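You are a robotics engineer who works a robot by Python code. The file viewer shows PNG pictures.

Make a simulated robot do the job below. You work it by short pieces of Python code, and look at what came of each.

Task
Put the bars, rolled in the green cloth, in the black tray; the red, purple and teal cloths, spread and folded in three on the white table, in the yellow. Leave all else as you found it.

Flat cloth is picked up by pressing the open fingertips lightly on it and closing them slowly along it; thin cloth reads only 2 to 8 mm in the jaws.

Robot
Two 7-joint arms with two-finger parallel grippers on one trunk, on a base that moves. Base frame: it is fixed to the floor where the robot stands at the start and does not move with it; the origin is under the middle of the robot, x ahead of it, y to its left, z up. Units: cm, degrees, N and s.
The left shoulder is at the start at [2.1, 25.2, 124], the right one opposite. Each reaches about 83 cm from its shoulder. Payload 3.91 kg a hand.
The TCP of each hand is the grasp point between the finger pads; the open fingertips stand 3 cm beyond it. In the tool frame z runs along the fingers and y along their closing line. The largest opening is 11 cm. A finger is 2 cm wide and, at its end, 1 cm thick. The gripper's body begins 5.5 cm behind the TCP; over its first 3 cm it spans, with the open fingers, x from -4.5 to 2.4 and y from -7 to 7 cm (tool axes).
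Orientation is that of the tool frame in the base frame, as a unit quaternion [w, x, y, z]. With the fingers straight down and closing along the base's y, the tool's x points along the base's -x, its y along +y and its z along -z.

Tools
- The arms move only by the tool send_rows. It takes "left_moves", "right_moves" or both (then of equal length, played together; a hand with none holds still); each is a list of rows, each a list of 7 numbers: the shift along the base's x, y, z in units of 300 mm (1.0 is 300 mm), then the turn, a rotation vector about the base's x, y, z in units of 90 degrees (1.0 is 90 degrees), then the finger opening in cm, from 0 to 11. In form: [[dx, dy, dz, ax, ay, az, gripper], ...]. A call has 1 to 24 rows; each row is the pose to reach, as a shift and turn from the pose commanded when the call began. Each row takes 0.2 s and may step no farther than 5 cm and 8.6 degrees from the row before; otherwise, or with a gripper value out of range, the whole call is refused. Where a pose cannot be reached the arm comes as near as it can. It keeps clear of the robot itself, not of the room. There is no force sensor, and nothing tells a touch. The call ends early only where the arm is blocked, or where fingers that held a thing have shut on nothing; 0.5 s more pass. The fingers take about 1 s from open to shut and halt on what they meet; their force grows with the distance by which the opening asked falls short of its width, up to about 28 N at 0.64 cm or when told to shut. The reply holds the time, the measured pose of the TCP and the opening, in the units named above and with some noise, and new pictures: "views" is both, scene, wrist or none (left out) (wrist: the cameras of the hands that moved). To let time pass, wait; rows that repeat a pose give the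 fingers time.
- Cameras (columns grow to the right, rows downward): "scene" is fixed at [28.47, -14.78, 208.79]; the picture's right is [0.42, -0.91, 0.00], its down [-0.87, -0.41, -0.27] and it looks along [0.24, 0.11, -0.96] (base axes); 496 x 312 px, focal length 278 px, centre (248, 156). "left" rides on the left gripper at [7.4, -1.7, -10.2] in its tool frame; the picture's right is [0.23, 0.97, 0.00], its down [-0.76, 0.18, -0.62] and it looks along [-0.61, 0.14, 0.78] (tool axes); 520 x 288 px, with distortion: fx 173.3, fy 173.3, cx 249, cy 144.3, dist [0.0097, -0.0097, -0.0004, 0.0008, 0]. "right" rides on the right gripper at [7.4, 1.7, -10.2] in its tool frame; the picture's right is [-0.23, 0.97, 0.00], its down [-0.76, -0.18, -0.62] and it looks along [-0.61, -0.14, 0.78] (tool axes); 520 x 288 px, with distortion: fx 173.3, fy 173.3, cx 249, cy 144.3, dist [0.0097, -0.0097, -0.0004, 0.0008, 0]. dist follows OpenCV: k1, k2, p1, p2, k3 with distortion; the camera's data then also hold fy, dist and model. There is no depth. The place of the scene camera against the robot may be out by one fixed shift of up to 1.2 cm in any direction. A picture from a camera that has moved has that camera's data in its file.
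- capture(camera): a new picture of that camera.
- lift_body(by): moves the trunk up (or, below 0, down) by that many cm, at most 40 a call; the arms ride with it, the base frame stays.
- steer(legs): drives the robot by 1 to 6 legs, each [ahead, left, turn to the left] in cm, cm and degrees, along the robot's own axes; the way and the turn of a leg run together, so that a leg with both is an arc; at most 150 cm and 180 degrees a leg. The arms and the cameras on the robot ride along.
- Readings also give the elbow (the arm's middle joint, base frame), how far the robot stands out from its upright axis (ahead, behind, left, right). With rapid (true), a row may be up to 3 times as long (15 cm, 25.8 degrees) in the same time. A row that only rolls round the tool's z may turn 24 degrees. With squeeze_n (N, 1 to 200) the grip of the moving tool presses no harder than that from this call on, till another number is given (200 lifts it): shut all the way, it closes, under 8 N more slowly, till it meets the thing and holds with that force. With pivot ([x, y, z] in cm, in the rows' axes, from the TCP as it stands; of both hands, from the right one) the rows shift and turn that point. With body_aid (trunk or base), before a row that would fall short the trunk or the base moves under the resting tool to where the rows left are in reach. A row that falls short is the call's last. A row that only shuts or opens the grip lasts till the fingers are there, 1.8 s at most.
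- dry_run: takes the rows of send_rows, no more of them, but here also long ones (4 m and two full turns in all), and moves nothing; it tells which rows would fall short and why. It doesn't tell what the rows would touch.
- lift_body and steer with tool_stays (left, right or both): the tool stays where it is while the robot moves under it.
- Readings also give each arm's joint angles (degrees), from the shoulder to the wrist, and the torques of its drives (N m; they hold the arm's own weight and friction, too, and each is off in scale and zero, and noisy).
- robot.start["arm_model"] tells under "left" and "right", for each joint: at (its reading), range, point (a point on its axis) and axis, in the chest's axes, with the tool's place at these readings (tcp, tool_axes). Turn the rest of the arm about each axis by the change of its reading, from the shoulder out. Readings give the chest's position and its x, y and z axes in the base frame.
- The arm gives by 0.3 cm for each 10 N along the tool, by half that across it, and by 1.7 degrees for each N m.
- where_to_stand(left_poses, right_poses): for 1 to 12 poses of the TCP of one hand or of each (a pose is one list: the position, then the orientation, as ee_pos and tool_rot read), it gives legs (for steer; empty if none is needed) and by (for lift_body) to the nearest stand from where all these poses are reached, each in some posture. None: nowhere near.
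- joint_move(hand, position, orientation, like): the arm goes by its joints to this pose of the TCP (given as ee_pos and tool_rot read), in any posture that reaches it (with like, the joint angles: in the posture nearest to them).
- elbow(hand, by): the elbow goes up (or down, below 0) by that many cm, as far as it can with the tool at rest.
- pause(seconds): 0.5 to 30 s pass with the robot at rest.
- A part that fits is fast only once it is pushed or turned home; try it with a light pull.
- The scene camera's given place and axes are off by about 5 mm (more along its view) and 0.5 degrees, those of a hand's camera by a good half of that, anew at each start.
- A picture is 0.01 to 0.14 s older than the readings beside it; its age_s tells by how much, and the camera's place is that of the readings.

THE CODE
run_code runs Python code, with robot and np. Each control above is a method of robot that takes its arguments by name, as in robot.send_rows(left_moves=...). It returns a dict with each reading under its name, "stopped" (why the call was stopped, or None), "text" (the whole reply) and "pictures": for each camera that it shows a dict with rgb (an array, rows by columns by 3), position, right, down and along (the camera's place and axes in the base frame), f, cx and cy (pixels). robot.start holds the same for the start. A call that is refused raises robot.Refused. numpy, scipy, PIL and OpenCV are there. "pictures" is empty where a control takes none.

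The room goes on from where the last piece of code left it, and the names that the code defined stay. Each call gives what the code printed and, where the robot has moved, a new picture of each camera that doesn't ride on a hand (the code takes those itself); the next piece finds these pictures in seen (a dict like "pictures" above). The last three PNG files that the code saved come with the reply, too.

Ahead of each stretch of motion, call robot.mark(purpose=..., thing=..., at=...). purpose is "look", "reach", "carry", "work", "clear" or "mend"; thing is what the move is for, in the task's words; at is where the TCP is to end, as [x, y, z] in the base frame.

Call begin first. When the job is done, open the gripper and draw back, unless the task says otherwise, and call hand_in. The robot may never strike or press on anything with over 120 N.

Request:
begin()

```text
The code runs in /workdir/runs/start0.
t: 0.0
left_ee_pos: [28.39, 9.65, 145.37]
left_tool_rot: [-0.001, -0.001, 1.0, 0.0]
left_finger_gap: 10.99
left_joint angles: [162.1, 23.5, -94.1, 87.0, -34.1, 110.4, -107.6]
left_joint torques: [10.83, 0.01, 4.43, -5.27, 0.06, -0.14, 0.0]
left_elbow: [18.29, 35.71, 151.29]
right_ee_pos: [28.31, -10.34, 141.83]
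right_tool_rot: [-0.003, -0.001, 1.0, 0.002]
right_finger_gap: 10.99
right_joint angles: [160.1, 27.2, -94.4, 95.3, -35.4, 105.7, -105.8]
right_joint torques: [12.76, 0.41, 5.56, -5.35, -0.04, 0.09, 0.08]
right_elbow: [18.8, -37.71, 150.1]
trunk travel left (down, up): [-49.3, 2.1]
robot x, y, heading: [0.02, 0.28, -0.0]
stands out: [33.0, 28.0, 42.0, 44.0]
chest position: [0.18, 0.01, 124.47]
chest axes: [[0.9769, 0.0, -0.2136], [0.0, 1.0, 0.0], [0.2136, 0.0, 0.9769]]
at 0 s; pictures: scene
```

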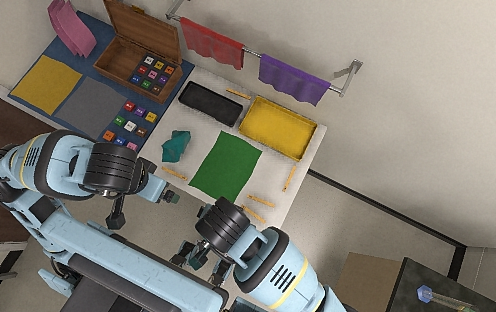

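```python
from PIL import Image
import cv2, json
print(robot.start.keys())
for k,v in robot.start.items():
    if k not in('pictures','text'): print(k, v)
p=robot.start['pictures']['scene']
print({k:v for k,v in p.items() if k!='rgb'})
Image.fromarray(p['rgb']).resize((1488,936),Image.LANCZOS).save('s.png')
for c in ['left','right']:
    r=robot.capture(camera=c)
    q=r['pictures'][c]
    print({k:v for k,v in q.items() if k!='rgb'})
    Image.fromarray(q['rgb']).resize((1560,864),Image.LANCZOS).save(c+'.png')
```

```text
dict_keys(['stopped', 'text', 't', 'left_ee_pos', 'left_tool_rot', 'left_finger_gap', 'left_joint angles', 'left_joint torques', 'left_elbow', 'right_ee_pos', 'right_tool_rot', 'right_finger_gap', 'right_joint angles', 'right_joint torques', 'right_elbow', 'trunk travel left (down, up)', 'robot x, y, heading', 'stands out', 'chest position', 'chest axes', 'pictures', 'arm_model'])
stopped None
t 0.0
left_ee_pos [28.39, 9.65, 145.37]
left_tool_rot [-0.001, -0.001, 1.0, 0.0]
left_finger_gap 10.99
left_joint angles [162.1, 23.5, -94.1, 87.0, -34.1, 110.4, -107.6]
left_joint torques [10.83, 0.01, 4.43, -5.27, 0.06, -0.14, 0.0]
left_elbow [18.29, 35.71, 151.29]
right_ee_pos [28.31, -10.34, 141.83]
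right_tool_rot [-0.003, -0.001, 1.0, 0.002]
right_finger_gap 10.99
right_joint angles [160.1, 27.2, -94.4, 95.3, -35.4, 105.7, -105.8]
right_joint torques [12.76, 0.41, 5.56, -5.35, -0.04, 0.09, 0.08]
right_elbow [18.8, -37.71, 150.1]
trunk travel left (down, up) [-49.3, 2.1]
robot x, y, heading [0.02, 0.28, -0.0]
stands out [33.0, 28.0, 42.0, 44.0]
chest position [0.18, 0.01, 124.47]
chest axes [[0.9769, 0.0, -0.2136], [0.0, 1.0, 0.0], [0.2136, 0.0, 0.9769]]
arm_model {'left': {'at': [162.11, 23.52, -94.09, 87.0, -34.13, 110.44, -107.63], 'range': [[-66.0, 170.0], [-23.0, 147.0], [-147.0, 147.0], [2.0, 144.0], [-164.0, 164.0], [-115.0, 115.0], [-172.0, 172.0]], 'point': [[2.0, 18.2, 0.0], [2.0, 25.2, 0.0], [4.81, 29.18, 8.71], [11.95, 35.73, 30.11], [14.77, 28.3, 36.62], [19.05, 9.66, 45.02], [20.22, 9.66, 39.64]], 'axis': [[0.0, -1.0, 0.0], [-0.9516, 0.0, 0.3073], [-0.2817, -0.399, -0.8726], [0.9405, 0.0654, -0.3336], [-0.2046, 0.8925, -0.402], [0.9308, 0.3045, 0.2023], [-0.2124, 0.0001, 0.9772]], 'slides': [False, False, False, False, False, False, False], 'tcp': [23.08, 9.65, 26.45], 'tool_axes': [[-0.9772, -0.0018, -0.2124], [-0.0017, 1.0, -0.0005], [0.2124, -0.0001, -0.9772]]}, 'right': {'at': [160.09, 27.16, -94.4, 95.29, -35.35, 105.71, -105.85], 'range': [[-66.0, 170.0], [-23.0, 147.0], [-147.0, 147.0], [2.0, 144.0], [-164.0, 164.0], [-115.0, 115.0], [-172.0, 172.0]], 'point': [[2.0, -18.2, 0.0], [2.0, -25.2, 0.0], [5.02, -29.76, 8.35], [12.76, -37.73, 29.05], [15.68, -29.75, 34.83], [19.82, -10.42, 41.58], [20.97, -10.4, 36.2]], 'axis': [[0.0, -1.0, 0.0], [0.9402, 0.0, -0.3405], [0.303, -0.4565, 0.8365], [-0.9255, 0.0683, 0.3725], [0.1983, 0.9254, 0.3231], [-0.9415, 0.2714, -0.1996], [0.2085, 0.0041, -0.978]], 'slides': [False, False, False, False, False, False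, False], 'tcp': [23.78, -10.35, 23.0], 'tool_axes': [[-0.978, -0.0017, -0.2085], [-0.0025, 1.0, 0.0036], [0.2085, 0.0041, -0.978]]}}
{'position': array([ 28.47, -14.78, 208.79]), 'right': array([ 0.4217, -0.9067,  0.    ]), 'down': array([-0.8741, -0.4065, -0.266 ]), 'along': array([ 0.2411,  0.1122, -0.964 ]), 'f': 277.8, 'cx': 248.0, 'cy': 156.0, 'age_s': 0.08}
{'position': array([ 21.01,   7.93, 155.65]), 'right': array([-2.288e-01,  9.734e-01, -1.000e-04]), 'down': array([0.7629, 0.1793, 0.6212]), 'along': array([ 0.6048,  0.142 , -0.7837]), 'f': 173.3, 'cx': 249.0, 'cy': 144.3, 'fy': 173.3, 'dist': array([ 0.0097, -0.0097, -0.0004,  0.0008,  0.    ]), 'model': 'radial', 'age_s': 0.111}
{'position': array([ 21.04,  -8.79, 152.05]), 'right': array([0.2256, 0.9742, 0.0018]), 'down': array([ 0.7659, -0.1786,  0.6176]), 'along': array([ 0.602 , -0.138 , -0.7865]), 'f': 173.3, 'cx': 249.0, 'cy': 144.3, 'fy': 173.3, 'dist': array([ 0.0097, -0.0097, -0.0004,  0.0008,  0.    ]), 'model': 'radial', 'age_s': 0.089}
at 0 s; pictures: s.png, left.png, right.png
```

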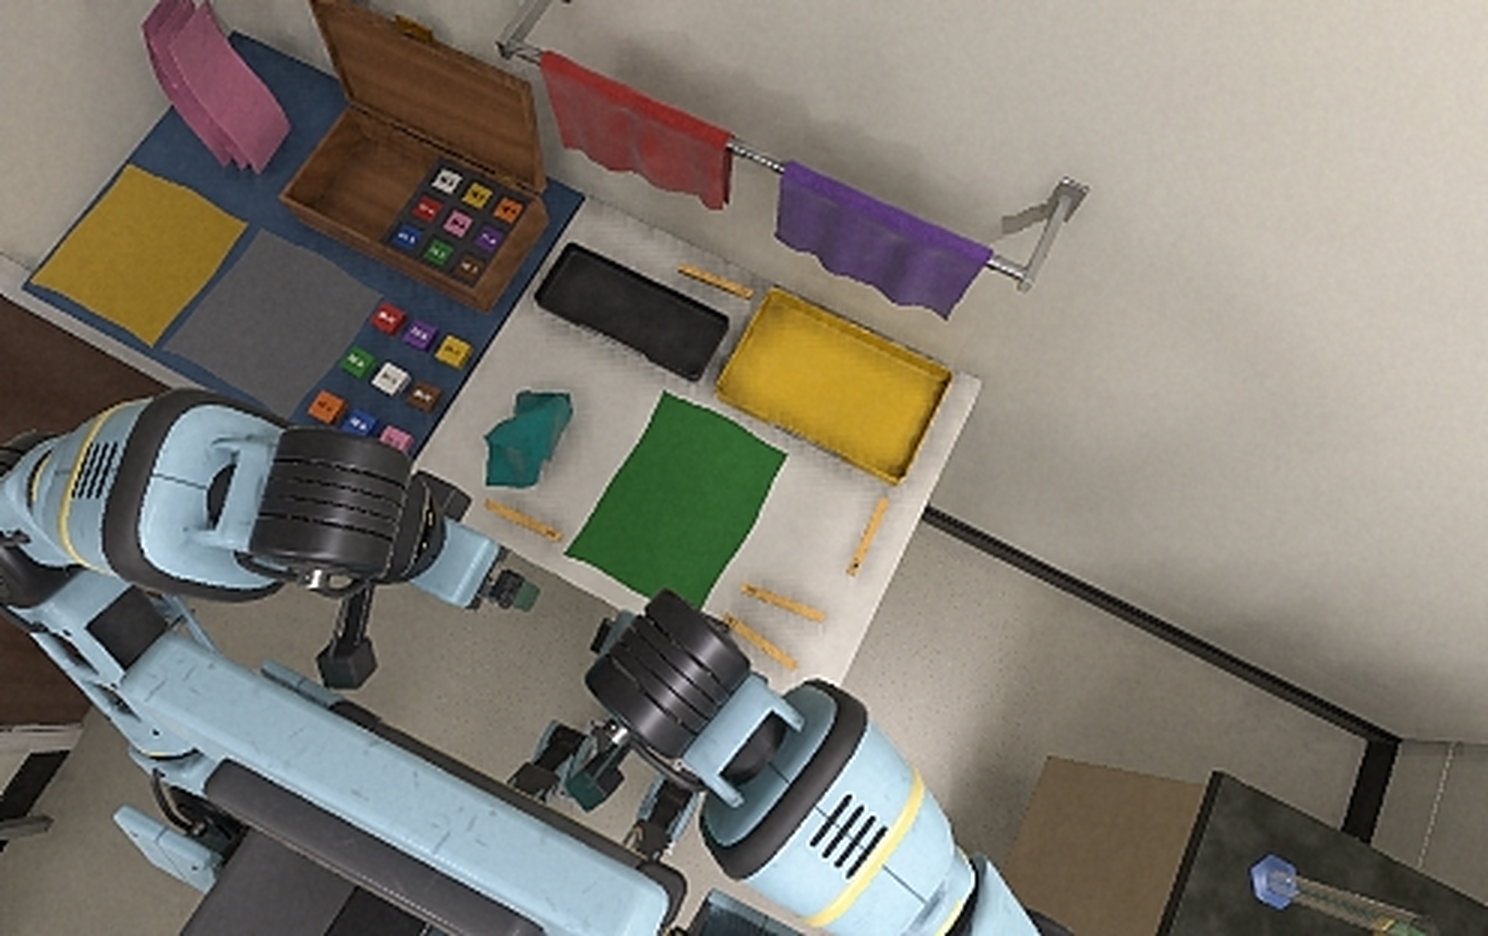

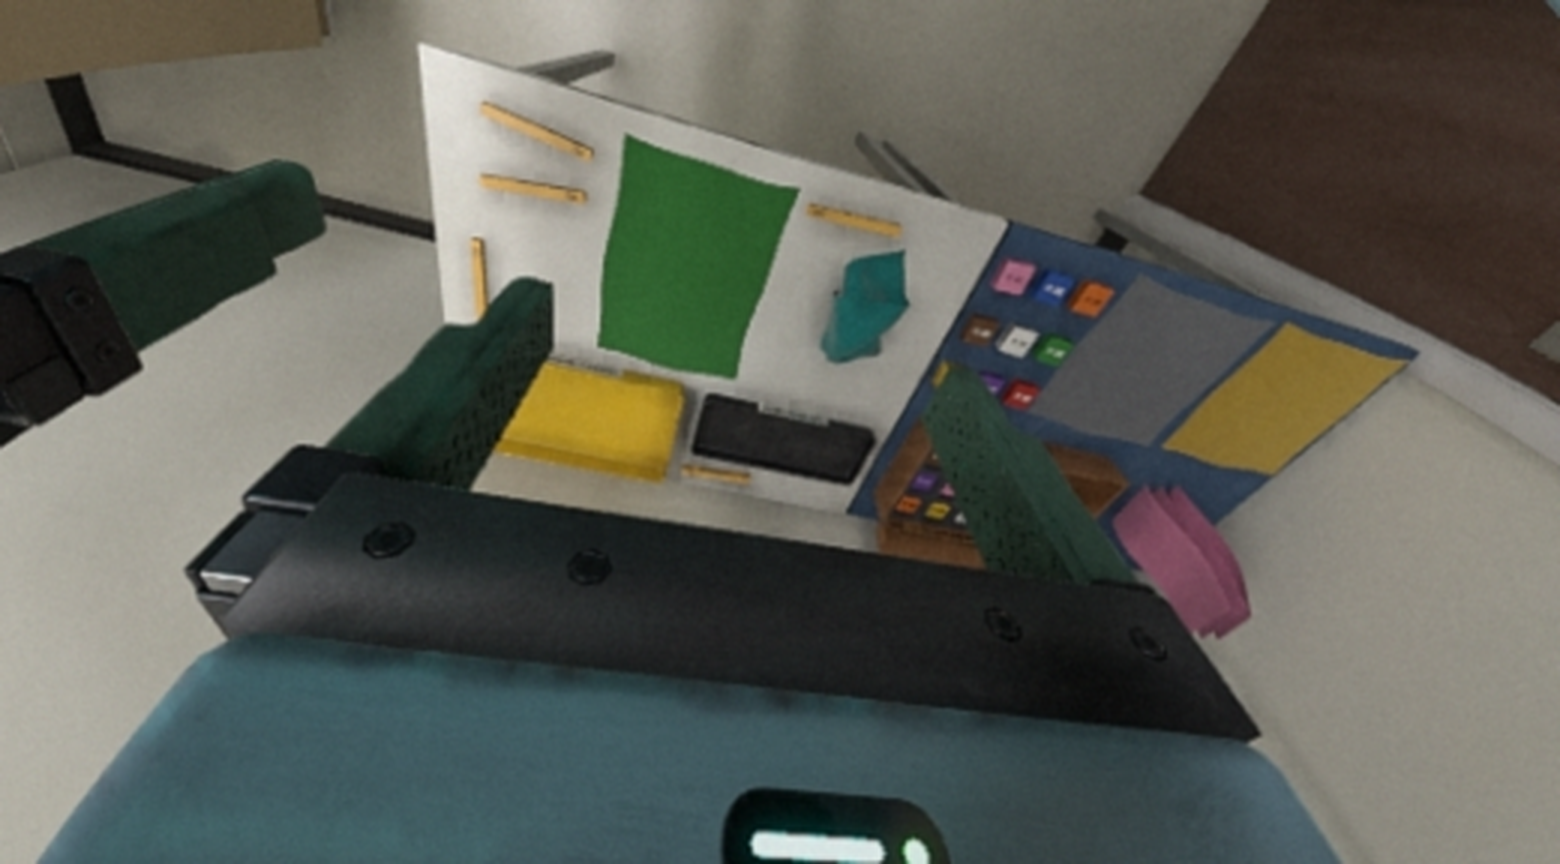

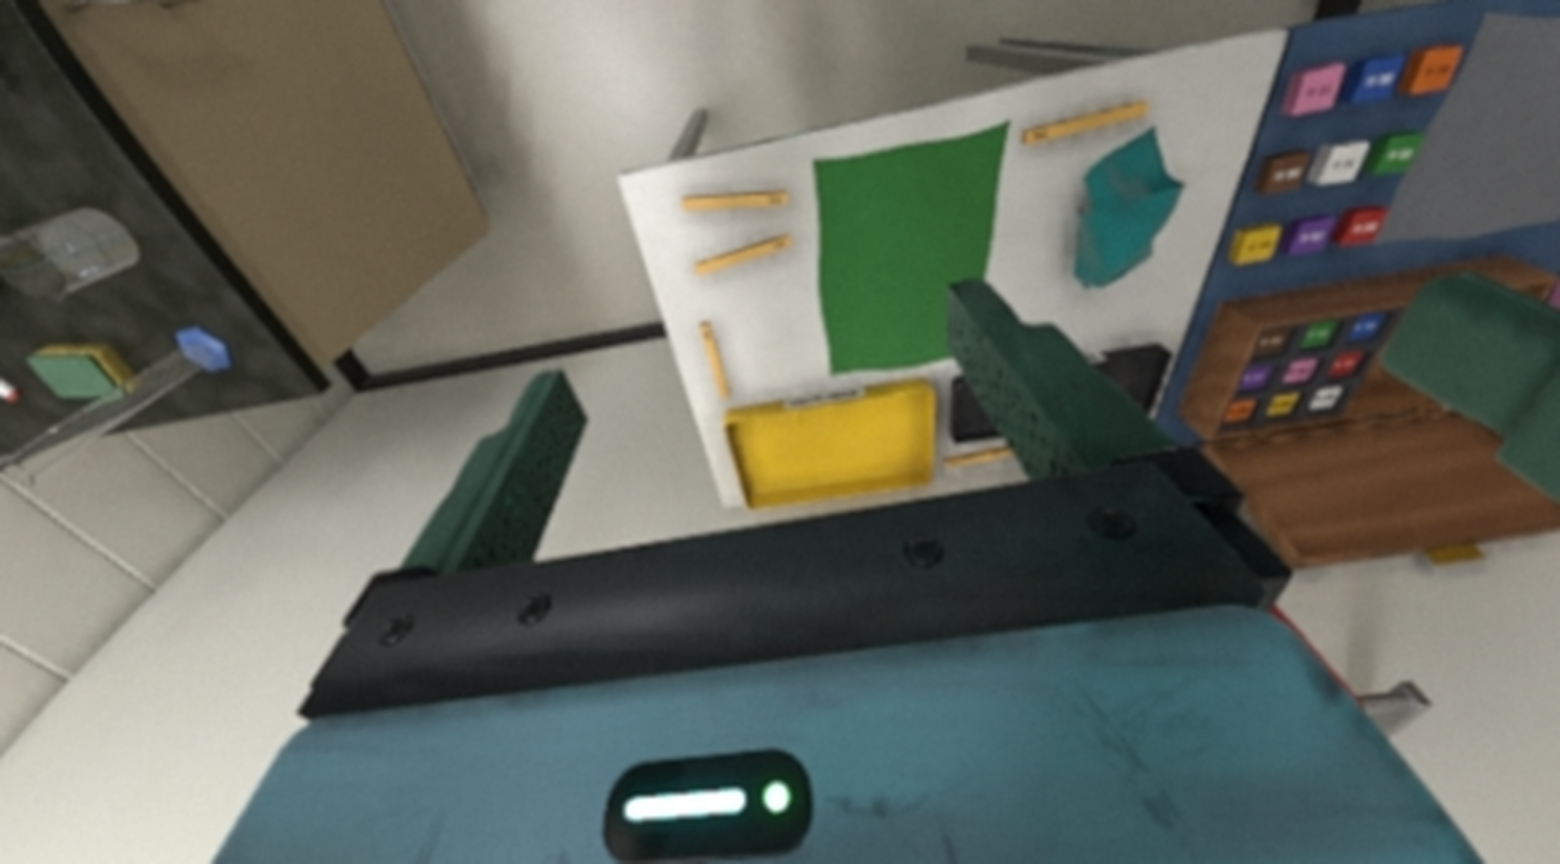

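```python
from scipy.spatial.transform import Rotation as R
def cap(c): return robot.capture(camera=c)['pictures'][c]
def ray(p,u,v):
    if 'dist' in p:
        K=np.array([[p['f'],0,p['cx']],[0,p['fy'],p['cy']],[0,0,1.]])
        x,y=cv2.undistortPoints(np.array([[[u,v]]],float),K,np.array(p['dist'],float))[0,0]
    else: x,y=(u-p['cx'])/p['f'],(v-p['cy'])/p['f']
    d=np.array(p['along'])+x*np.array(p['right'])+y*np.array(p['down'])
    return np.array(p['position'],float),d/np.linalg.norm(d)
def onz(p,u,v,z):
    o,d=ray(p,u,v); return o+d*(z-o[2])/d[2]
def proj(p,P):
    P=np.atleast_2d(np.array(P,float))-np.array(p['position'])
    x=P@np.array(p['right']);y=P@np.array(p['down']);z=P@np.array(p['along'])
    x=x/z;y=y/z
    if 'dist' in p:
        k1,k2,p1,p2,k3=p['dist'];r2=x*x+y*y
        f=1+k1*r2+k2*r2*r2+k3*r2**3
        x,y=x*f+2*p1*x*y+p2*(r2+2*x*x),y*f+p1*(r2+2*y*y)+2*p2*x*y
    return np.stack([p['cx']+p['f']*x,p['cy']+p.get('fy',p['f'])*y],-1)
def tri(obs):
    A=np.zeros((3,3));b=np.zeros(3);rs=[]
    for p,u,v in obs:
        o,d=ray(p,u,v);M=np.eye(3)-np.outer(d,d);A+=M;b+=M@o;rs.append((o,M))
    X=np.linalg.solve(A,b)
    return X.round(2),[round(float(np.linalg.norm(M@(X-o))),2) for o,M in rs]
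def avg(c,n=6):
    ps=[cap(c) for i in range(n)]
    p=dict(ps[-1]);p['rgb']=np.mean([q['rgb'] for q in ps],0).round().astype(np.uint8);return p
def crop(p,x0,y0,x1,y1,s,name):
    im=Image.fromarray(p['rgb'][y0:y1,x0:x1]).resize(((x1-x0)*s,(y1-y0)*s),Image.BICUBIC);im.save(name)
S0=avg('scene');L0=avg('left');R0=avg('right')
f=lambda a:(a+.5)/3-.5
def T(s=None,l=None,r=None):
    o=[]
    for p,x in((S0,s),(L0,l),(R0,r)):
        if x:o.append((p,f(x[0]),f(x[1])))
    return tri(o)
print('green near L',T((566,552),(799,188),(1010,121)))
print('green near R',T(None,(626,135),(814,160)))
print('green far R',T((787,455),(599,346),(832,373)))
print('green far L',T((665,392),(737,378),None))
print('table near R',T(None,(420,44),(619,176)))
print('table near L',T((413,468),(1008,221),(1287,30)))
print('table far R',T((981,378),None,(724,505)))
print('table far L',T((585,196),(848,512),None))
crop(S0,130,10,370,240,6,'s.png')
crop(L0,130,5,350,180,6,'left.png')
crop(R0,200,0,440,180,6,'right.png')
```

```text
green near L (array([36.26, 18.54, 83.25]), [0.5, 0.45, 0.08])
green near R (array([34.96, -3.95, 84.01]), [0.06, 0.06])
green far R (array([64.35, -5.45, 84.43]), [0.18, 0.05, 0.18])
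green far L (array([66.02, 16.75, 83.21]), [0.13, 0.13])
table near R (array([ 31.31, -26.9 ,  84.04]), [0.13, 0.13])
table near L (array([36.21, 50.89, 76.29]), [2.5, 1.5, 1.45])
table far R (array([ 89.54, -28.69,  83.19]), [0.49, 0.49])
table far L (array([93.01, 45.87, 82.04]), [0.01, 0.01])
at 0 s; pictures: s.png, left.png, right.png
```

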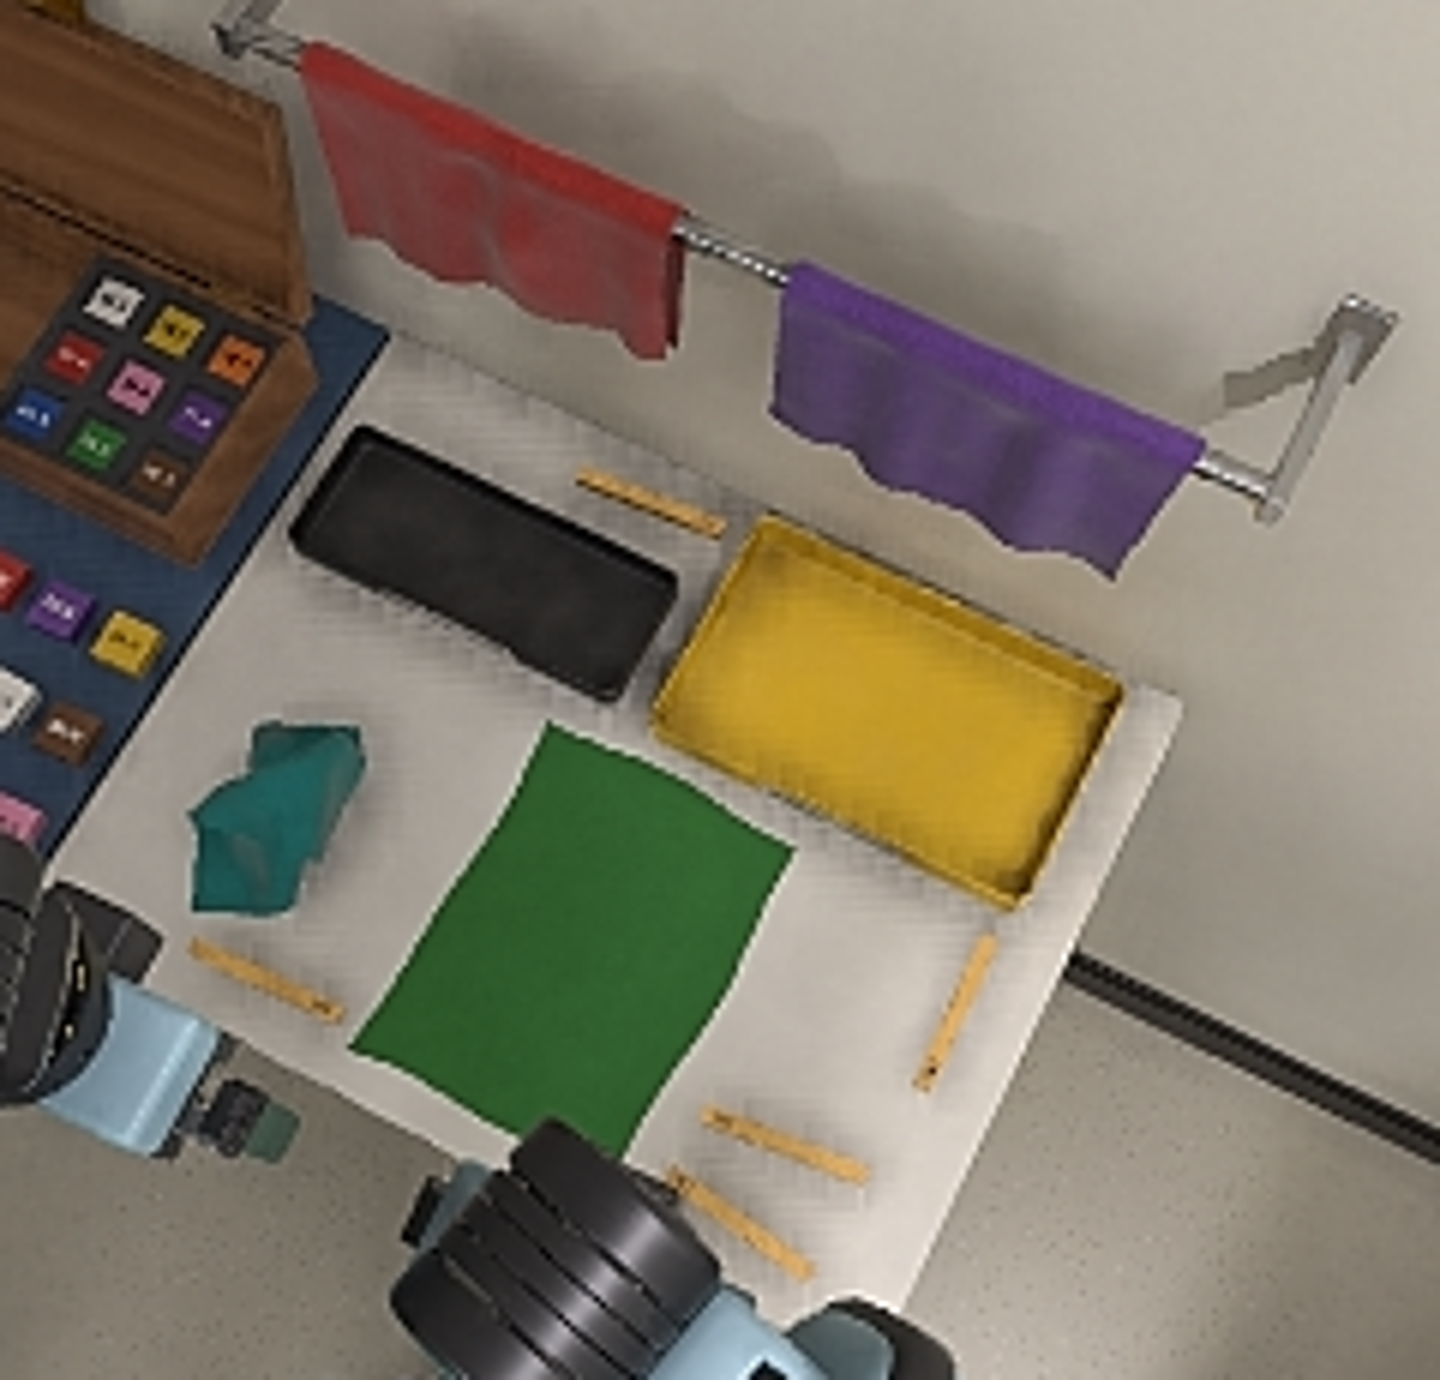

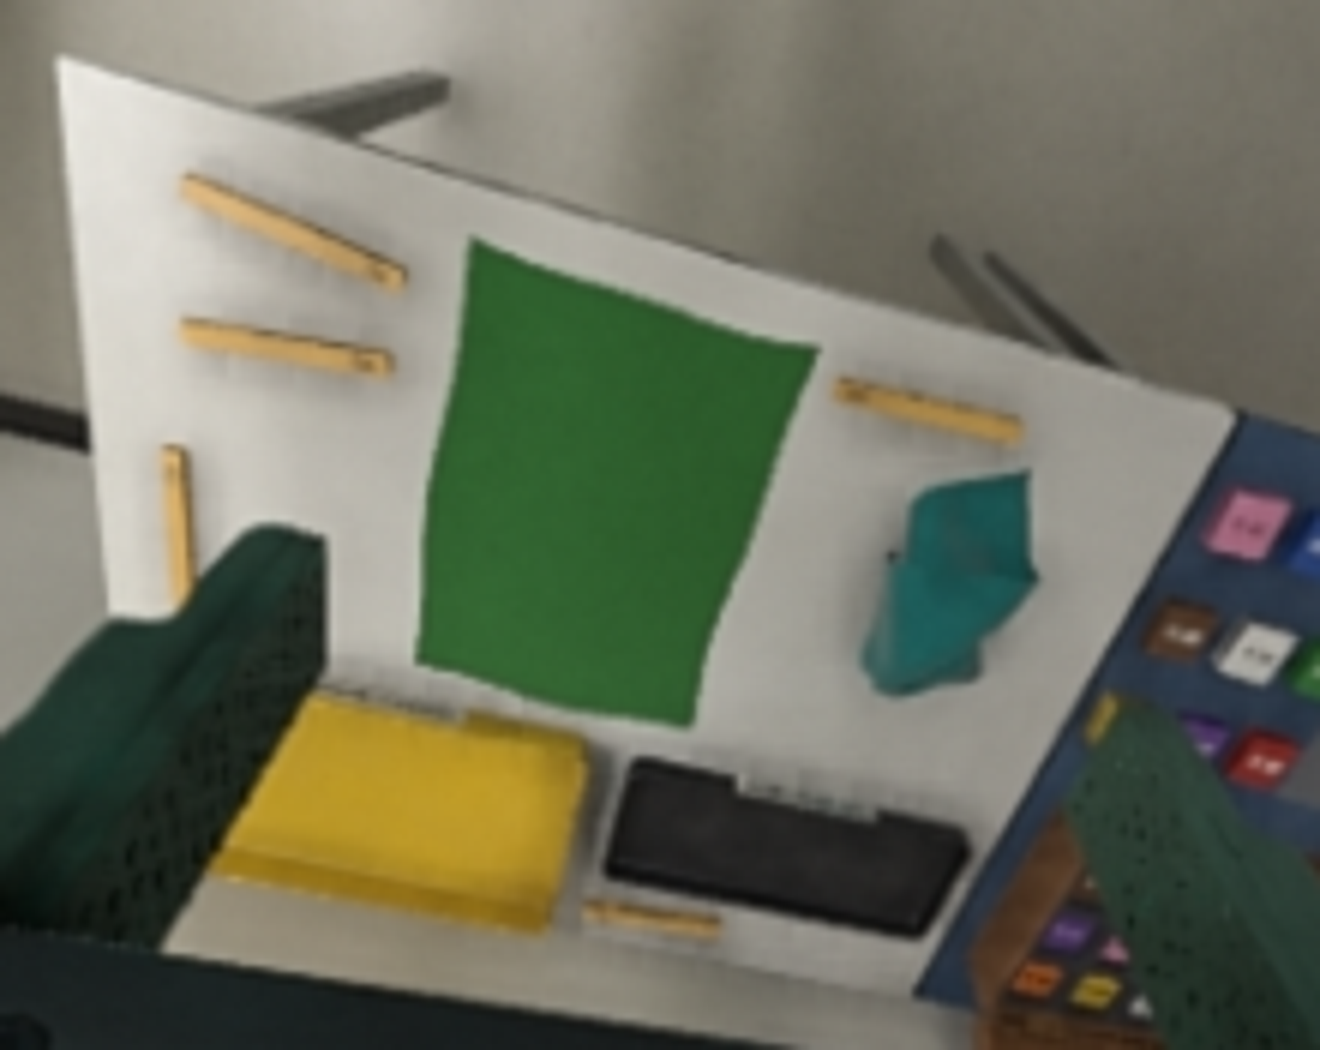

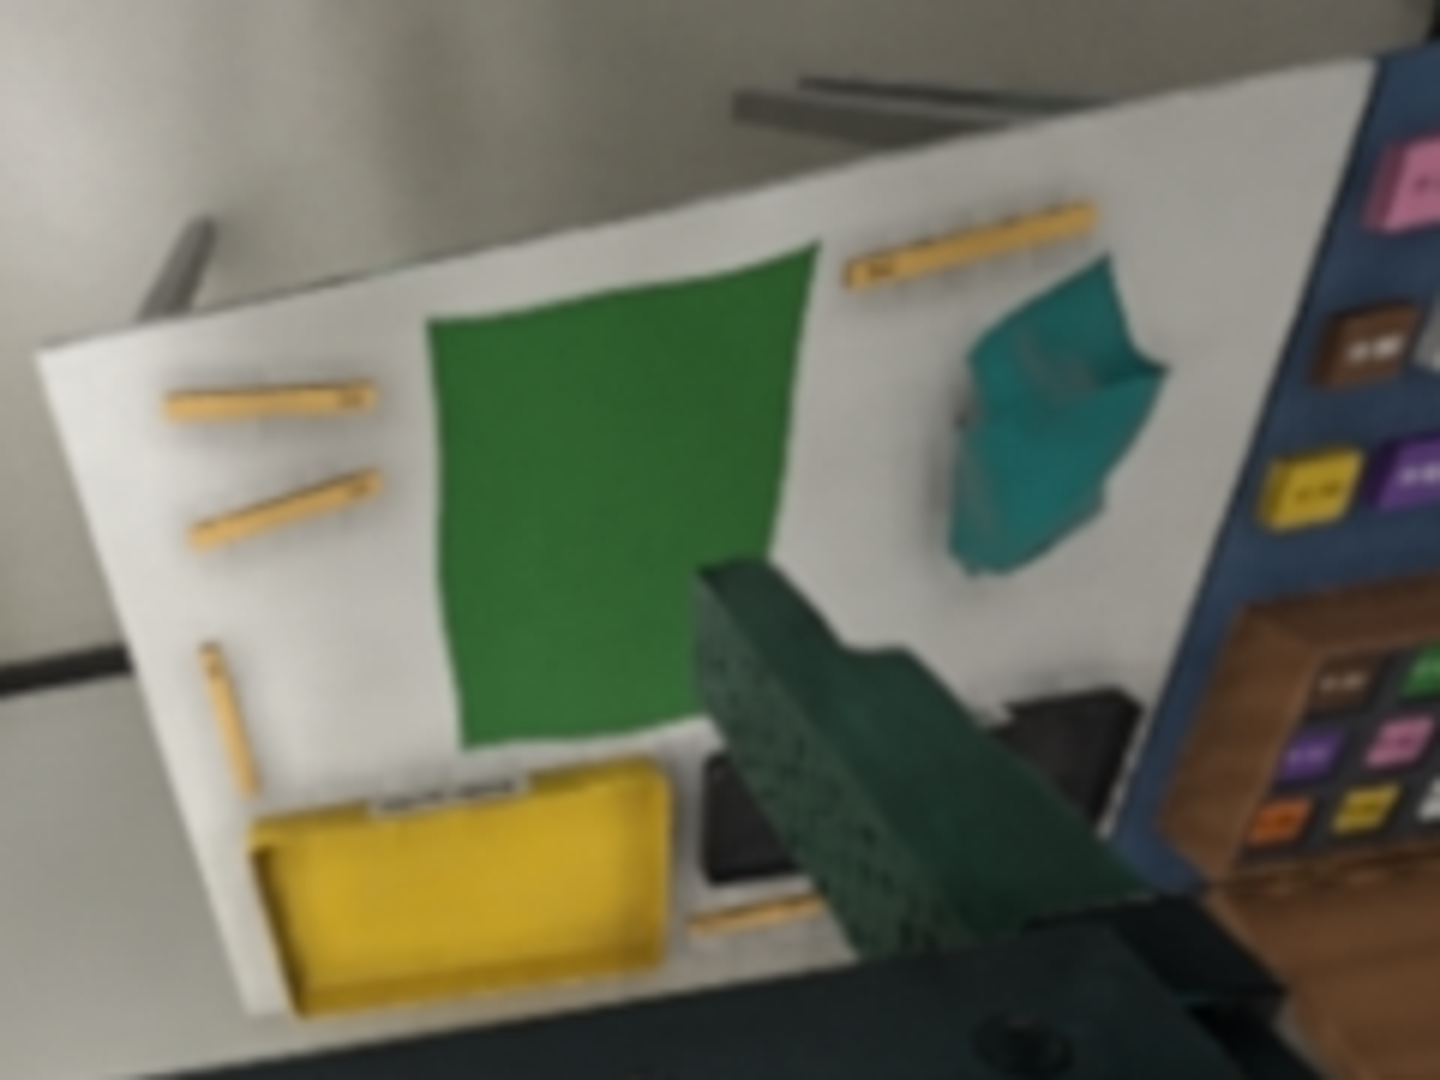

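```python
from PIL import ImageDraw
def rect(p,z,x0=25,x1=100,y0=-35,y1=55,s=14,name=None,grid=5):
    H=int((x1-x0)*s);W=int((y1-y0)*s)
    ii,jj=np.mgrid[0:H,0:W]
    X=x1-(ii+.5)/s;Y=y1-(jj+.5)/s
    P=np.stack([X.ravel(),Y.ravel(),np.full(X.size,z)],-1)
    uv=proj(p,P).reshape(H,W,2).astype(np.float32)
    dep=((P-np.array(p['position']))@np.array(p['along'])).reshape(H,W)
    im=cv2.remap(p['rgb'],uv[...,0],uv[...,1],cv2.INTER_CUBIC)
    im[dep<=0.2*np.linalg.norm(P-np.array(p['position']),axis=1).reshape(H,W)]=0
    im=Image.fromarray(im);d=ImageDraw.Draw(im,'RGBA')
    if grid:
        for x in np.arange(np.ceil(x0/grid)*grid,x1+.01,grid):
            d.line([(0,(x1-x)*s),(W,(x1-x)*s)],fill=(0,0,255,50));d.text((2,(x1-x)*s-11),'%g'%x,fill=(255,0,0,255))
        for y in np.arange(np.ceil(y0/grid)*grid,y1+.01,grid):
            d.line([((y1-y)*s,0),((y1-y)*s,H)],fill=(0,0,255,50));d.text(((y1-y)*s+2,2),'%g'%y,fill=(255,0,0,255))
    if name: im.save(name)
    return im
rect(S0,83.7,name='s.png');rect(L0,83.7,name='left.png');rect(R0,83.7,name='right.png')
```

```text
at 0 s; pictures: s.png, left.png, right.png
```

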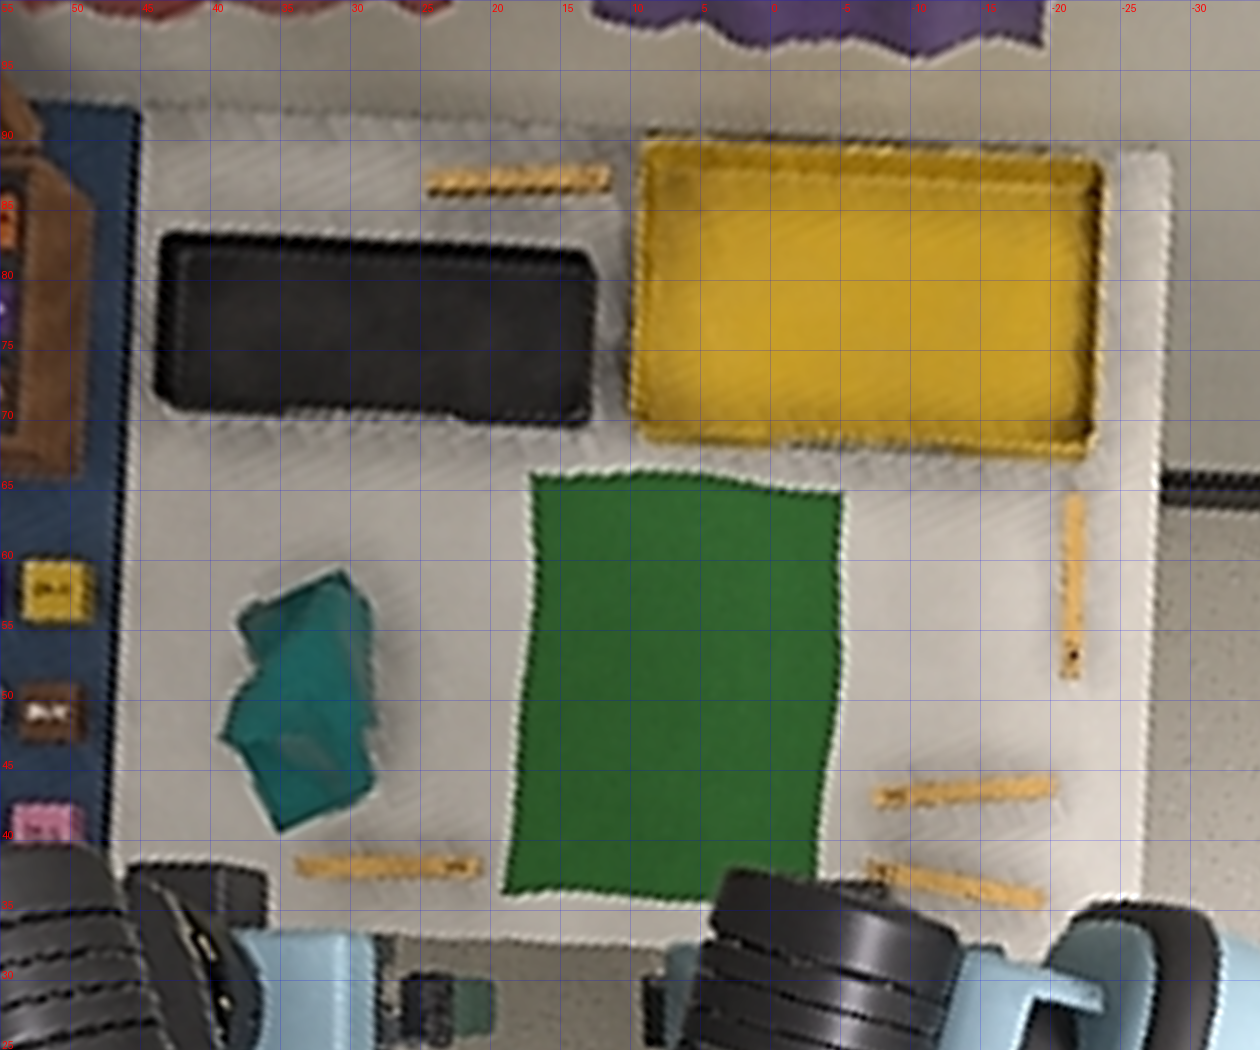

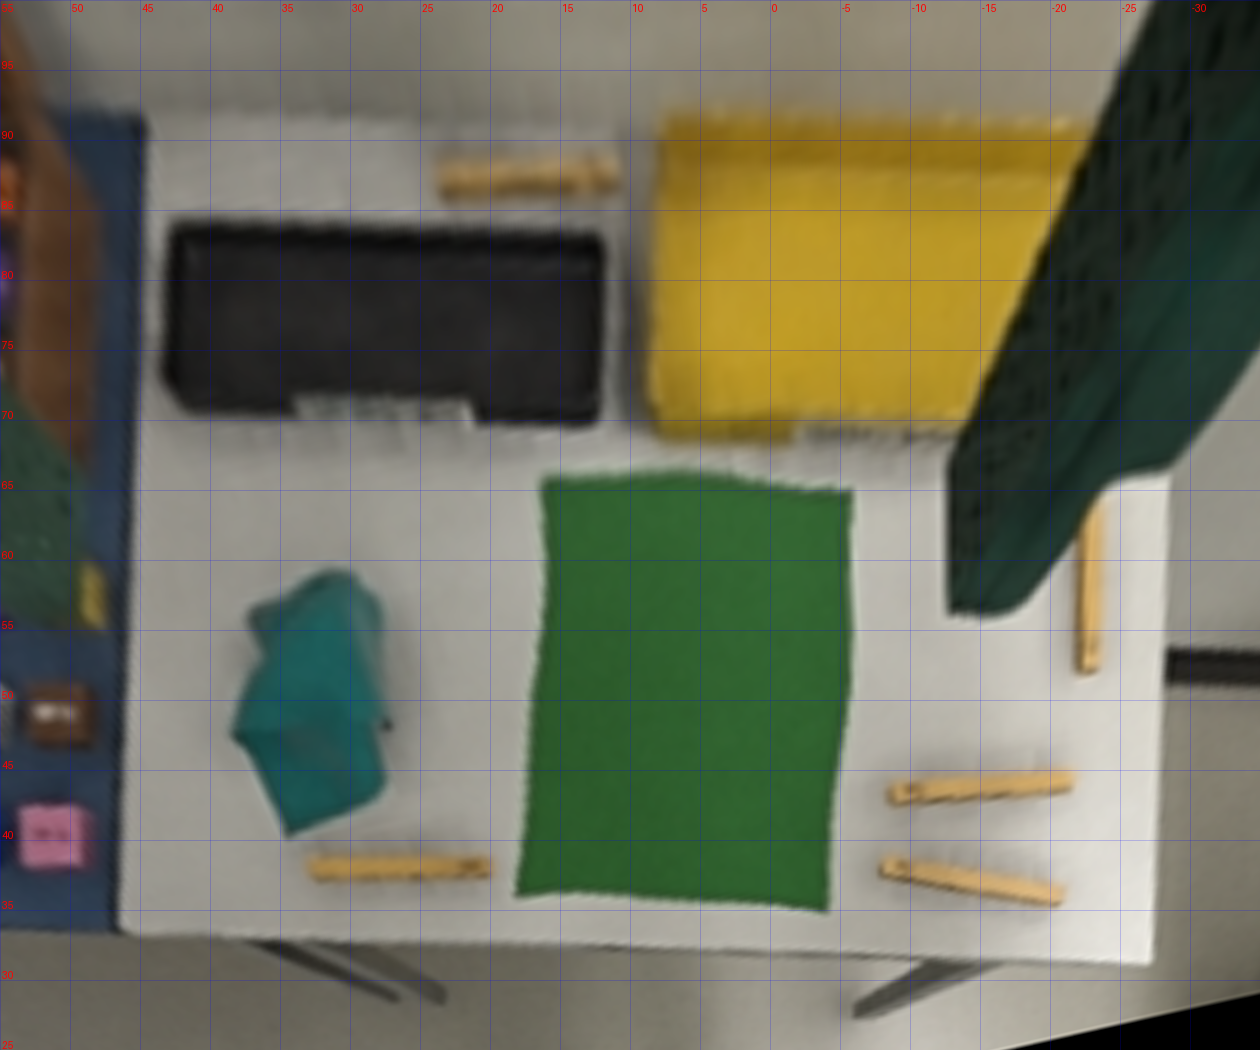

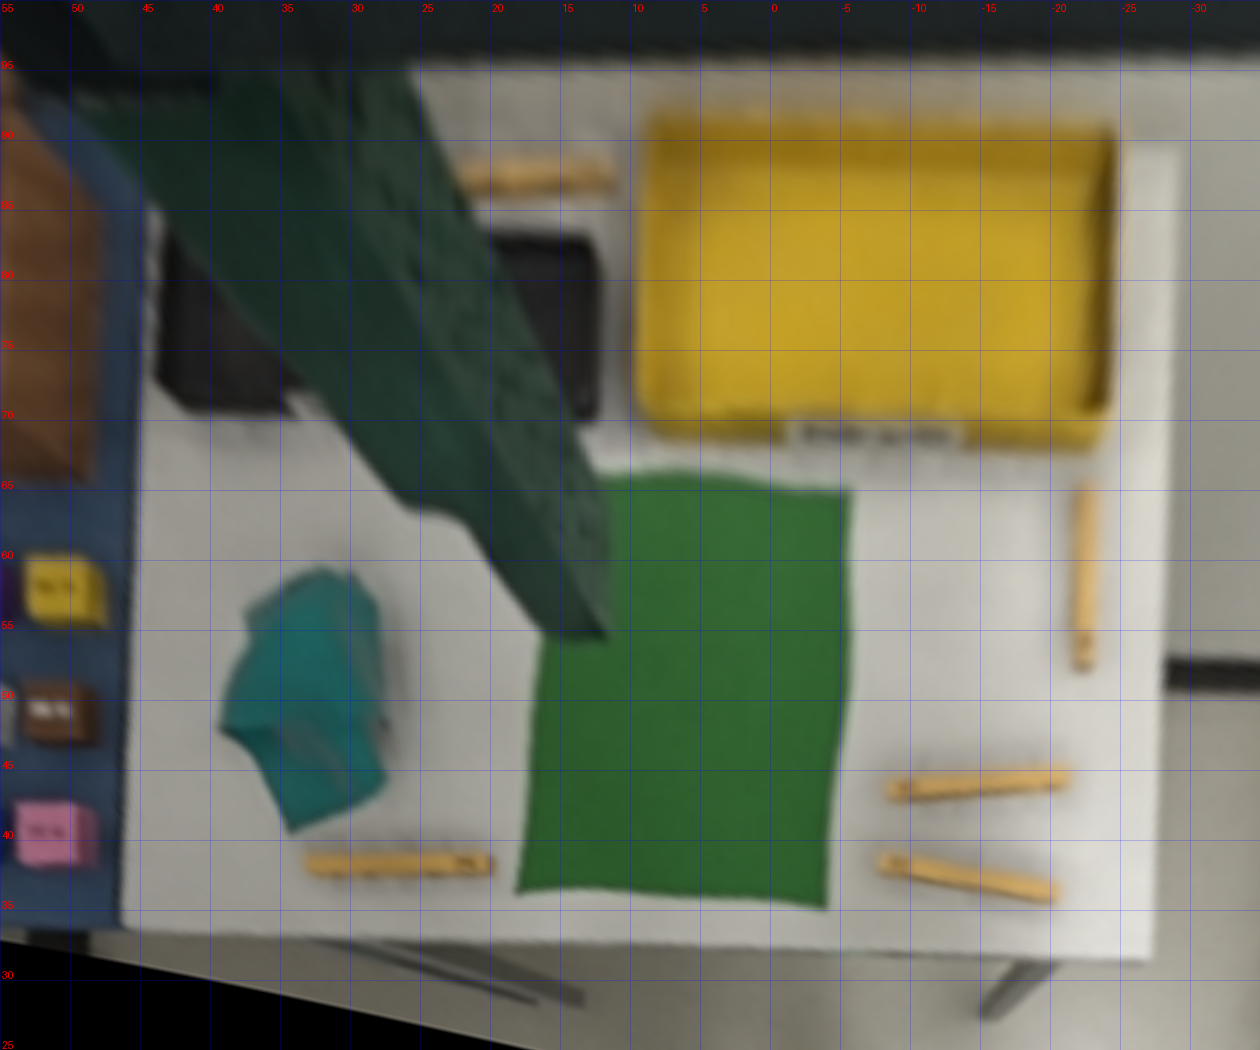

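```python
print('rail left end',T((503,48),None,(1412,692)))
g=lambda u,v:(130+(u+.5)/6-.5,10+(v+.5)/6-.5)
# wall plane
def onx(p,u,v,x):
    o,d=ray(p,u,v); return o+d*(x-o[0])/d[0]
print('bracket plate',onx(S0,*g(1355,340),90))
for z in (120,125,130,135,140):
    print(z,[onz(S0,*g(*a),z).round(1) for a in [(230,38),(305,55),(682,220),(792,272),(1203,450),(1270,508)]])
for x in (76,78,80,82):
    print(x,[onx(S0,*g(*a),x).round(1) for a in [(350,235),(660,358),(678,345),(772,412),(1115,580)]])
def Q(Rm):
    q=R.from_matrix(Rm).as_quat();return [q[3],q[0],q[1],q[2]]
D=np.diag([-1,1,-1.])
def ori(yaw=0,pitch=0,roll=0):
    # fingers down, turned about z by yaw; then tipped about base y (pitch>0: fingers point ahead), then about base x (roll>0: fingers point left)
    return (R.from_euler('x',roll,degrees=True)*R.from_euler('y',-pitch,degrees=True)*R.from_euler('z',yaw,degrees=True)).as_matrix()@D
for nm,pos,o in [('far bar',[87,17.5,87],ori(90)),('far bar',[87,17.5,87],ori(-90,20)),('tray',[77,27,90],ori(-90)),('near',[38,27,87],ori(-90)),('near',[38,27,87],ori(90)),('rail',[78,30,118],ori(0,90))]:
    try:
        r=robot.where_to_stand(left_poses=[pos+Q(o)]);print(nm,r['text'])
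    except Exception as e: print(e)
```

```text
rail left end (array([ 82.01,  40.57, 129.58]), [0.11, 0.11])
bracket plate [ 90.         -24.37511619 130.09713791]
120 [array([ 88.4,  47.1, 120. ]), array([ 89.3,  42.1, 120. ]), array([ 88.3,  15. , 120. ]), array([ 87.8,   7.3, 120. ]), array([ 87. , -19.9, 120. ]), array([ 85.1, -24.8, 120. ])]
125 [array([ 85. ,  43.6, 125. ]), array([ 85.9,  38.9, 125. ]), array([ 85. ,  13.3, 125. ]), array([ 84.5,   6.1, 125. ]), array([ 83.7, -19.6, 125. ]), array([ 81.9, -24.2, 125. ])]
130 [array([ 81.7,  40.2, 130. ]), array([ 82.4,  35.7, 130. ]), array([ 81.6,  11.7, 130. ]), array([ 81.1,   4.8, 130. ]), array([ 80.4, -19.3, 130. ]), array([ 78.7, -23.6, 130. ])]
135 [array([ 78.3,  36.7, 135. ]), array([ 79. ,  32.5, 135. ]), array([ 78.2,  10. , 135. ]), array([ 77.8,   3.6, 135. ]), array([ 77.1, -19. , 135. ]), array([ 75.5, -23.1, 135. ])]
140 [array([ 74.9,  33.2, 140. ]), array([ 75.6,  29.3, 140. ]), array([ 74.9,   8.3, 140. ]), array([ 74.5,   2.3, 140. ]), array([ 73.8, -18.7, 140. ]), array([ 72.3, -22.5, 140. ])]
76 [array([ 76. ,  30.6, 124.8]), array([ 76. ,  10.5, 125.3]), array([ 76. ,   9.3, 127.3]), array([ 76. ,   3.5, 124.4]), array([ 76. , -18.1, 121.7])]
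78 [array([ 78. ,  32.5, 121.3]), array([ 78. ,  11.6, 121.7]), array([ 78. ,  10.3, 123.9]), array([ 78. ,   4.2, 120.9]), array([ 78. , -18.3, 118. ])]
80 [array([ 80. ,  34.4, 117.7]), array([ 80. ,  12.6, 118.2]), array([ 80. ,  11.4, 120.5]), array([ 80. ,   5. , 117.4]), array([ 80. , -18.4, 114.3])]
82 [array([ 82. ,  36.3, 114.2]), array([ 82. ,  13.7, 114.7]), array([ 82. ,  12.4, 117. ]), array([ 82. ,   5.8, 113.8]), array([ 82. , -18.5, 110.7])]
far bar legs: [[22.5, 7.5, 0.0], [0.0, 0.0, -15.0]]
by: -10.0
far bar legs: [[22.5, 7.5, 0.0], [0.0, 0.0, -15.0]]
by: -10.0
tray legs: [[22.5, 7.5, 0.0]]
by: -10.0
near legs: []
by: 0.0
near legs: []
by: 0.0
rail legs: [[7.5, 0.0, 0.0]]
by: 0.0
at 0 s; pictures: scene
```

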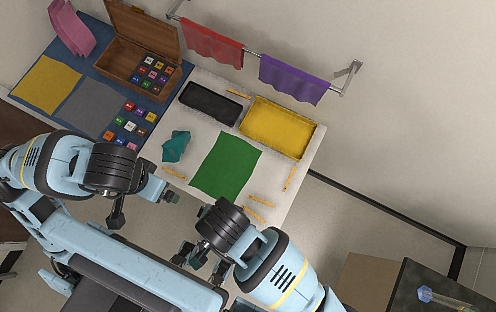

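```python
print('foot R',T(None,(610,60),(703,114)))
print('foot L',T(None,(862,137),(970,52)))
print('foot L2',T(None,(886,144),(1002,43)))
AM=robot.start['arm_model']
def fk(h,q):
    m=AM[h];Rm=np.eye(3);t=np.zeros(3);pts=[];axs=[]
    for i in range(7):
        a=np.array(m['axis'][i]);a/=np.linalg.norm(a);p=np.array(m['point'][i])
        pts.append(Rm@p+t);axs.append(Rm@a)
        Ri=R.from_rotvec(a*np.radians(q[i]-m['at'][i])).as_matrix()
        t=Rm@(p-Ri@p)+t;Rm=Rm@Ri
    TA=R.from_matrix(np.array(m['tool_axes']).T).as_matrix()
    return Rm@np.array(m['tcp'])+t,Rm@TA,np.array(pts),np.array(axs)
for h in('left','right'):
    p,Rm,pts,axs=fk(h,AM[h]['at'])
    C=np.array(robot.start['chest axes']).T;c=np.array(robot.start['chest position'])
    print(h,C@p+c,(C@Rm).round(2),(pts@C.T+c).round(1))
    p,Rm,pts,axs=fk(h,[0]*7);print(p.round(1),Rm.round(2),pts.round(1),axs.round(2))
r=robot.dry_run(left_moves=[[(50-28.4)/30,0,(90-145.4)/30,0,0,0,5]])
print(r['text'])
r=robot.dry_run(left_moves=[[(50-28.4)/30,0,(90-145.4)/30,0,0,1,5]])
print(r['text'])
r=robot.dry_run(left_moves=[[(50-28.4)/30,0,(90-145.4)/30,0,0,-1,5]])
print(r['text'])
```

```text
foot R (array([ 36.28, -23.93,  -4.37]), [0.14, 0.14])
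foot L (array([ 39.02,  45.15, -12.07]), [0.22, 0.22])
foot L2 (array([38.52, 51.19, -7.36]), [0.12, 0.12])
left [ 28.376572   9.66     145.379117] [[-1. -0. -0.]
 [-0.  1. -0.]
 [ 0. -0. -1.]] [[  2.1  18.2 124. ]
 [  2.1  25.2 124. ]
 [  6.7  29.2 132. ]
 [ 18.3  35.7 151.3]
 [ 22.4  28.3 157.1]
 [ 28.4   9.7 164.4]
 [ 28.4   9.7 158.9]]
[  2.   25.2 -83. ] [[-1. -0.  0.]
 [-0.  1. -0.]
 [-0. -0. -1.]] [[  2.   18.2   0. ]
 [  2.   25.2   0. ]
 [  2.   25.2 -10. ]
 [  5.   25.2 -33.3]
 [  2.   25.2 -43.1]
 [  2.   25.2 -64. ]
 [  2.   25.2 -69.5]] [[ 0. -1.  0.]
 [ 1.  0. -0.]
 [ 0.  0.  1.]
 [ 0. -1.  0.]
 [ 0.  0.  1.]
 [ 0. -1.  0.]
 [-0.  0.  1.]]
right [ 28.323482 -10.34     141.859292] [[-1.   -0.   -0.01]
 [-0.    1.    0.  ]
 [ 0.01  0.   -1.  ]] [[  2.1 -18.2 124. ]
 [  2.1 -25.2 124. ]
 [  6.9 -29.8 131.6]
 [ 18.9 -37.7 150.1]
 [ 22.9 -29.7 155.1]
 [ 28.4 -10.4 160.9]
 [ 28.4 -10.4 155.4]]
[  2.  -25.2 -83. ] [[-1. -0. -0.]
 [-0.  1. -0.]
 [ 0. -0. -1.]] [[  2.  -18.2   0. ]
 [  2.  -25.2   0. ]
 [  2.  -25.2 -10. ]
 [  5.  -25.2 -33.3]
 [  2.  -25.2 -43.1]
 [  2.  -25.2 -64. ]
 [  2.  -25.2 -69.5]] [[ 0. -1.  0.]
 [-1.  0. -0.]
 [-0. -0. -1.]
 [ 0. -1.  0.]
 [-0. -0. -1.]
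 [ 0. -1.  0.]
 [-0. -0. -1.]]
every row is in reach
every row is in reach
left hand would fall short: row 1 (row 1: joint 7 at its end (1 is at the shoulder); short by 15.5 cm and 23.0 degrees; another posture of the arm reaches the last pose; with body_aid the robot looks for a place from which the rows are in reach)
at 0 s; pictures: scene
```

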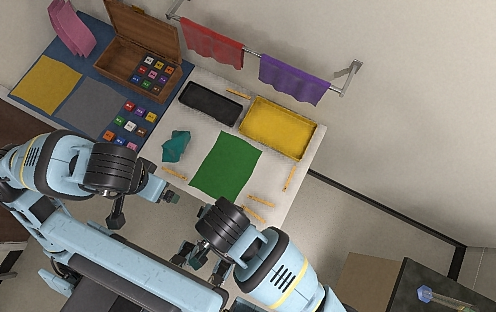

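```python
for z in (124,110,100,90,80,70,60):
    out=[]
    for x in (80,84,88,92,96,100,110):
        r=robot.where_to_stand(left_poses=[[x,25,z]+Q(ori(0,90))])
        out.append((x,r.get('legs'),r.get('by')))
    print(z,out)
print(r.keys())
```

```text
124 [(80, [[7.5, 0.0, 0.0]], 0.0), (84, [[15.0, 7.5, 0.0]], 0.0), (88, [[15.0, 7.5, 0.0]], -10.0), (92, [[22.5, 7.5, 0.0]], 0.0), (96, [[22.5, 7.5, 0.0]], -10.0), (100, [[22.5, 7.5, 0.0], [0.0, 0.0, -15.0]], 0.0), (110, [[22.5, 7.5, 0.0], [0.0, 0.0, -30.0]], 0.0)]
110 [(80, [[7.5, 0.0, 0.0]], -10.0), (84, [[7.5, 0.0, 0.0]], -10.0), (88, [[15.0, 7.5, 0.0]], -10.0), (92, [[22.5, 7.5, 0.0]], 0.0), (96, [[22.5, 7.5, 0.0]], -10.0), (100, [[22.5, 7.5, 0.0]], -20.0), (110, [[15.0, 15.0, 0.0], [0.0, 0.0, -60.0]], -10.0)]
100 [(80, [[7.5, 0.0, 0.0]], -10.0), (84, [[7.5, 0.0, 0.0]], -20.0), (88, [[15.0, 7.5, 0.0]], -10.0), (92, [[15.0, 7.5, 0.0]], -20.0), (96, [[22.5, 7.5, 0.0]], -10.0), (100, [[22.5, 7.5, 0.0]], -20.0), (110, [[15.0, 15.0, 0.0], [0.0, 0.0, -60.0]], -10.0)]
90 [(80, [], -30.0), (84, [[7.5, 0.0, 0.0]], -20.0), (88, [[7.5, 0.0, 0.0]], -30.0), (92, [[22.5, 7.5, 0.0]], -10.0), (96, [[22.5, 7.5, 0.0]], -20.0), (100, [[22.5, 7.5, 0.0], [0.0, 0.0, -15.0]], -10.0), (110, [[15.0, 7.5, 0.0], [0.0, 0.0, -30.0]], -20.0)]
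80 [(80, [[7.5, 0.0, 0.0]], -20.0), (84, [], -40.0), (88, [[15.0, 7.5, 0.0]], -20.0), (92, [[7.5, 0.0, 0.0], [0.0, 0.0, -15.0]], -30.0), (96, [[22.5, 7.5, 0.0]], -20.0), (100, [[15.0, 7.5, 0.0], [0.0, 0.0, -30.0]], -20.0), (110, [[15.0, 7.5, 0.0], [0.0, 0.0, -30.0]], -20.0)]
70 [(80, [], -40.0), (84, [[7.5, 0.0, 0.0], [0.0, 0.0, -15.0]], -30.0), (88, [[7.5, 0.0, 0.0], [0.0, 0.0, -15.0]], -30.0), (92, [[7.5, 0.0, 0.0], [0.0, 0.0, -30.0]], -30.0), (96, [[7.5, 7.5, 0.0], [0.0, 0.0, -30.0]], -30.0), (100, [[7.5, 15.0, 0.0], [0.0, 0.0, -60.0]], -30.0), (110, [[7.5, 30.0, 0.0], [0.0, 0.0, -90.0]], -40.0)]
60 [(80, [], -40.0), (84, [[7.5, 0.0, 0.0], [0.0, 0.0, -30.0]], -30.0), (88, [[7.5, 7.5, 0.0], [0.0, 0.0, -30.0]], -30.0), (92, [[7.5, 15.0, 0.0], [0.0, 0.0, -60.0]], -30.0), (96, [[7.5, 15.0, 0.0], [0.0, 0.0, -60.0]], -30.0), (100, [[7.5, 15.0, 0.0], [0.0, 0.0, -60.0]], -30.0), (110, None, None)]
dict_keys(['stopped', 'text', 'legs', 'by', 'pictures'])
at 0 s; pictures: scene
```

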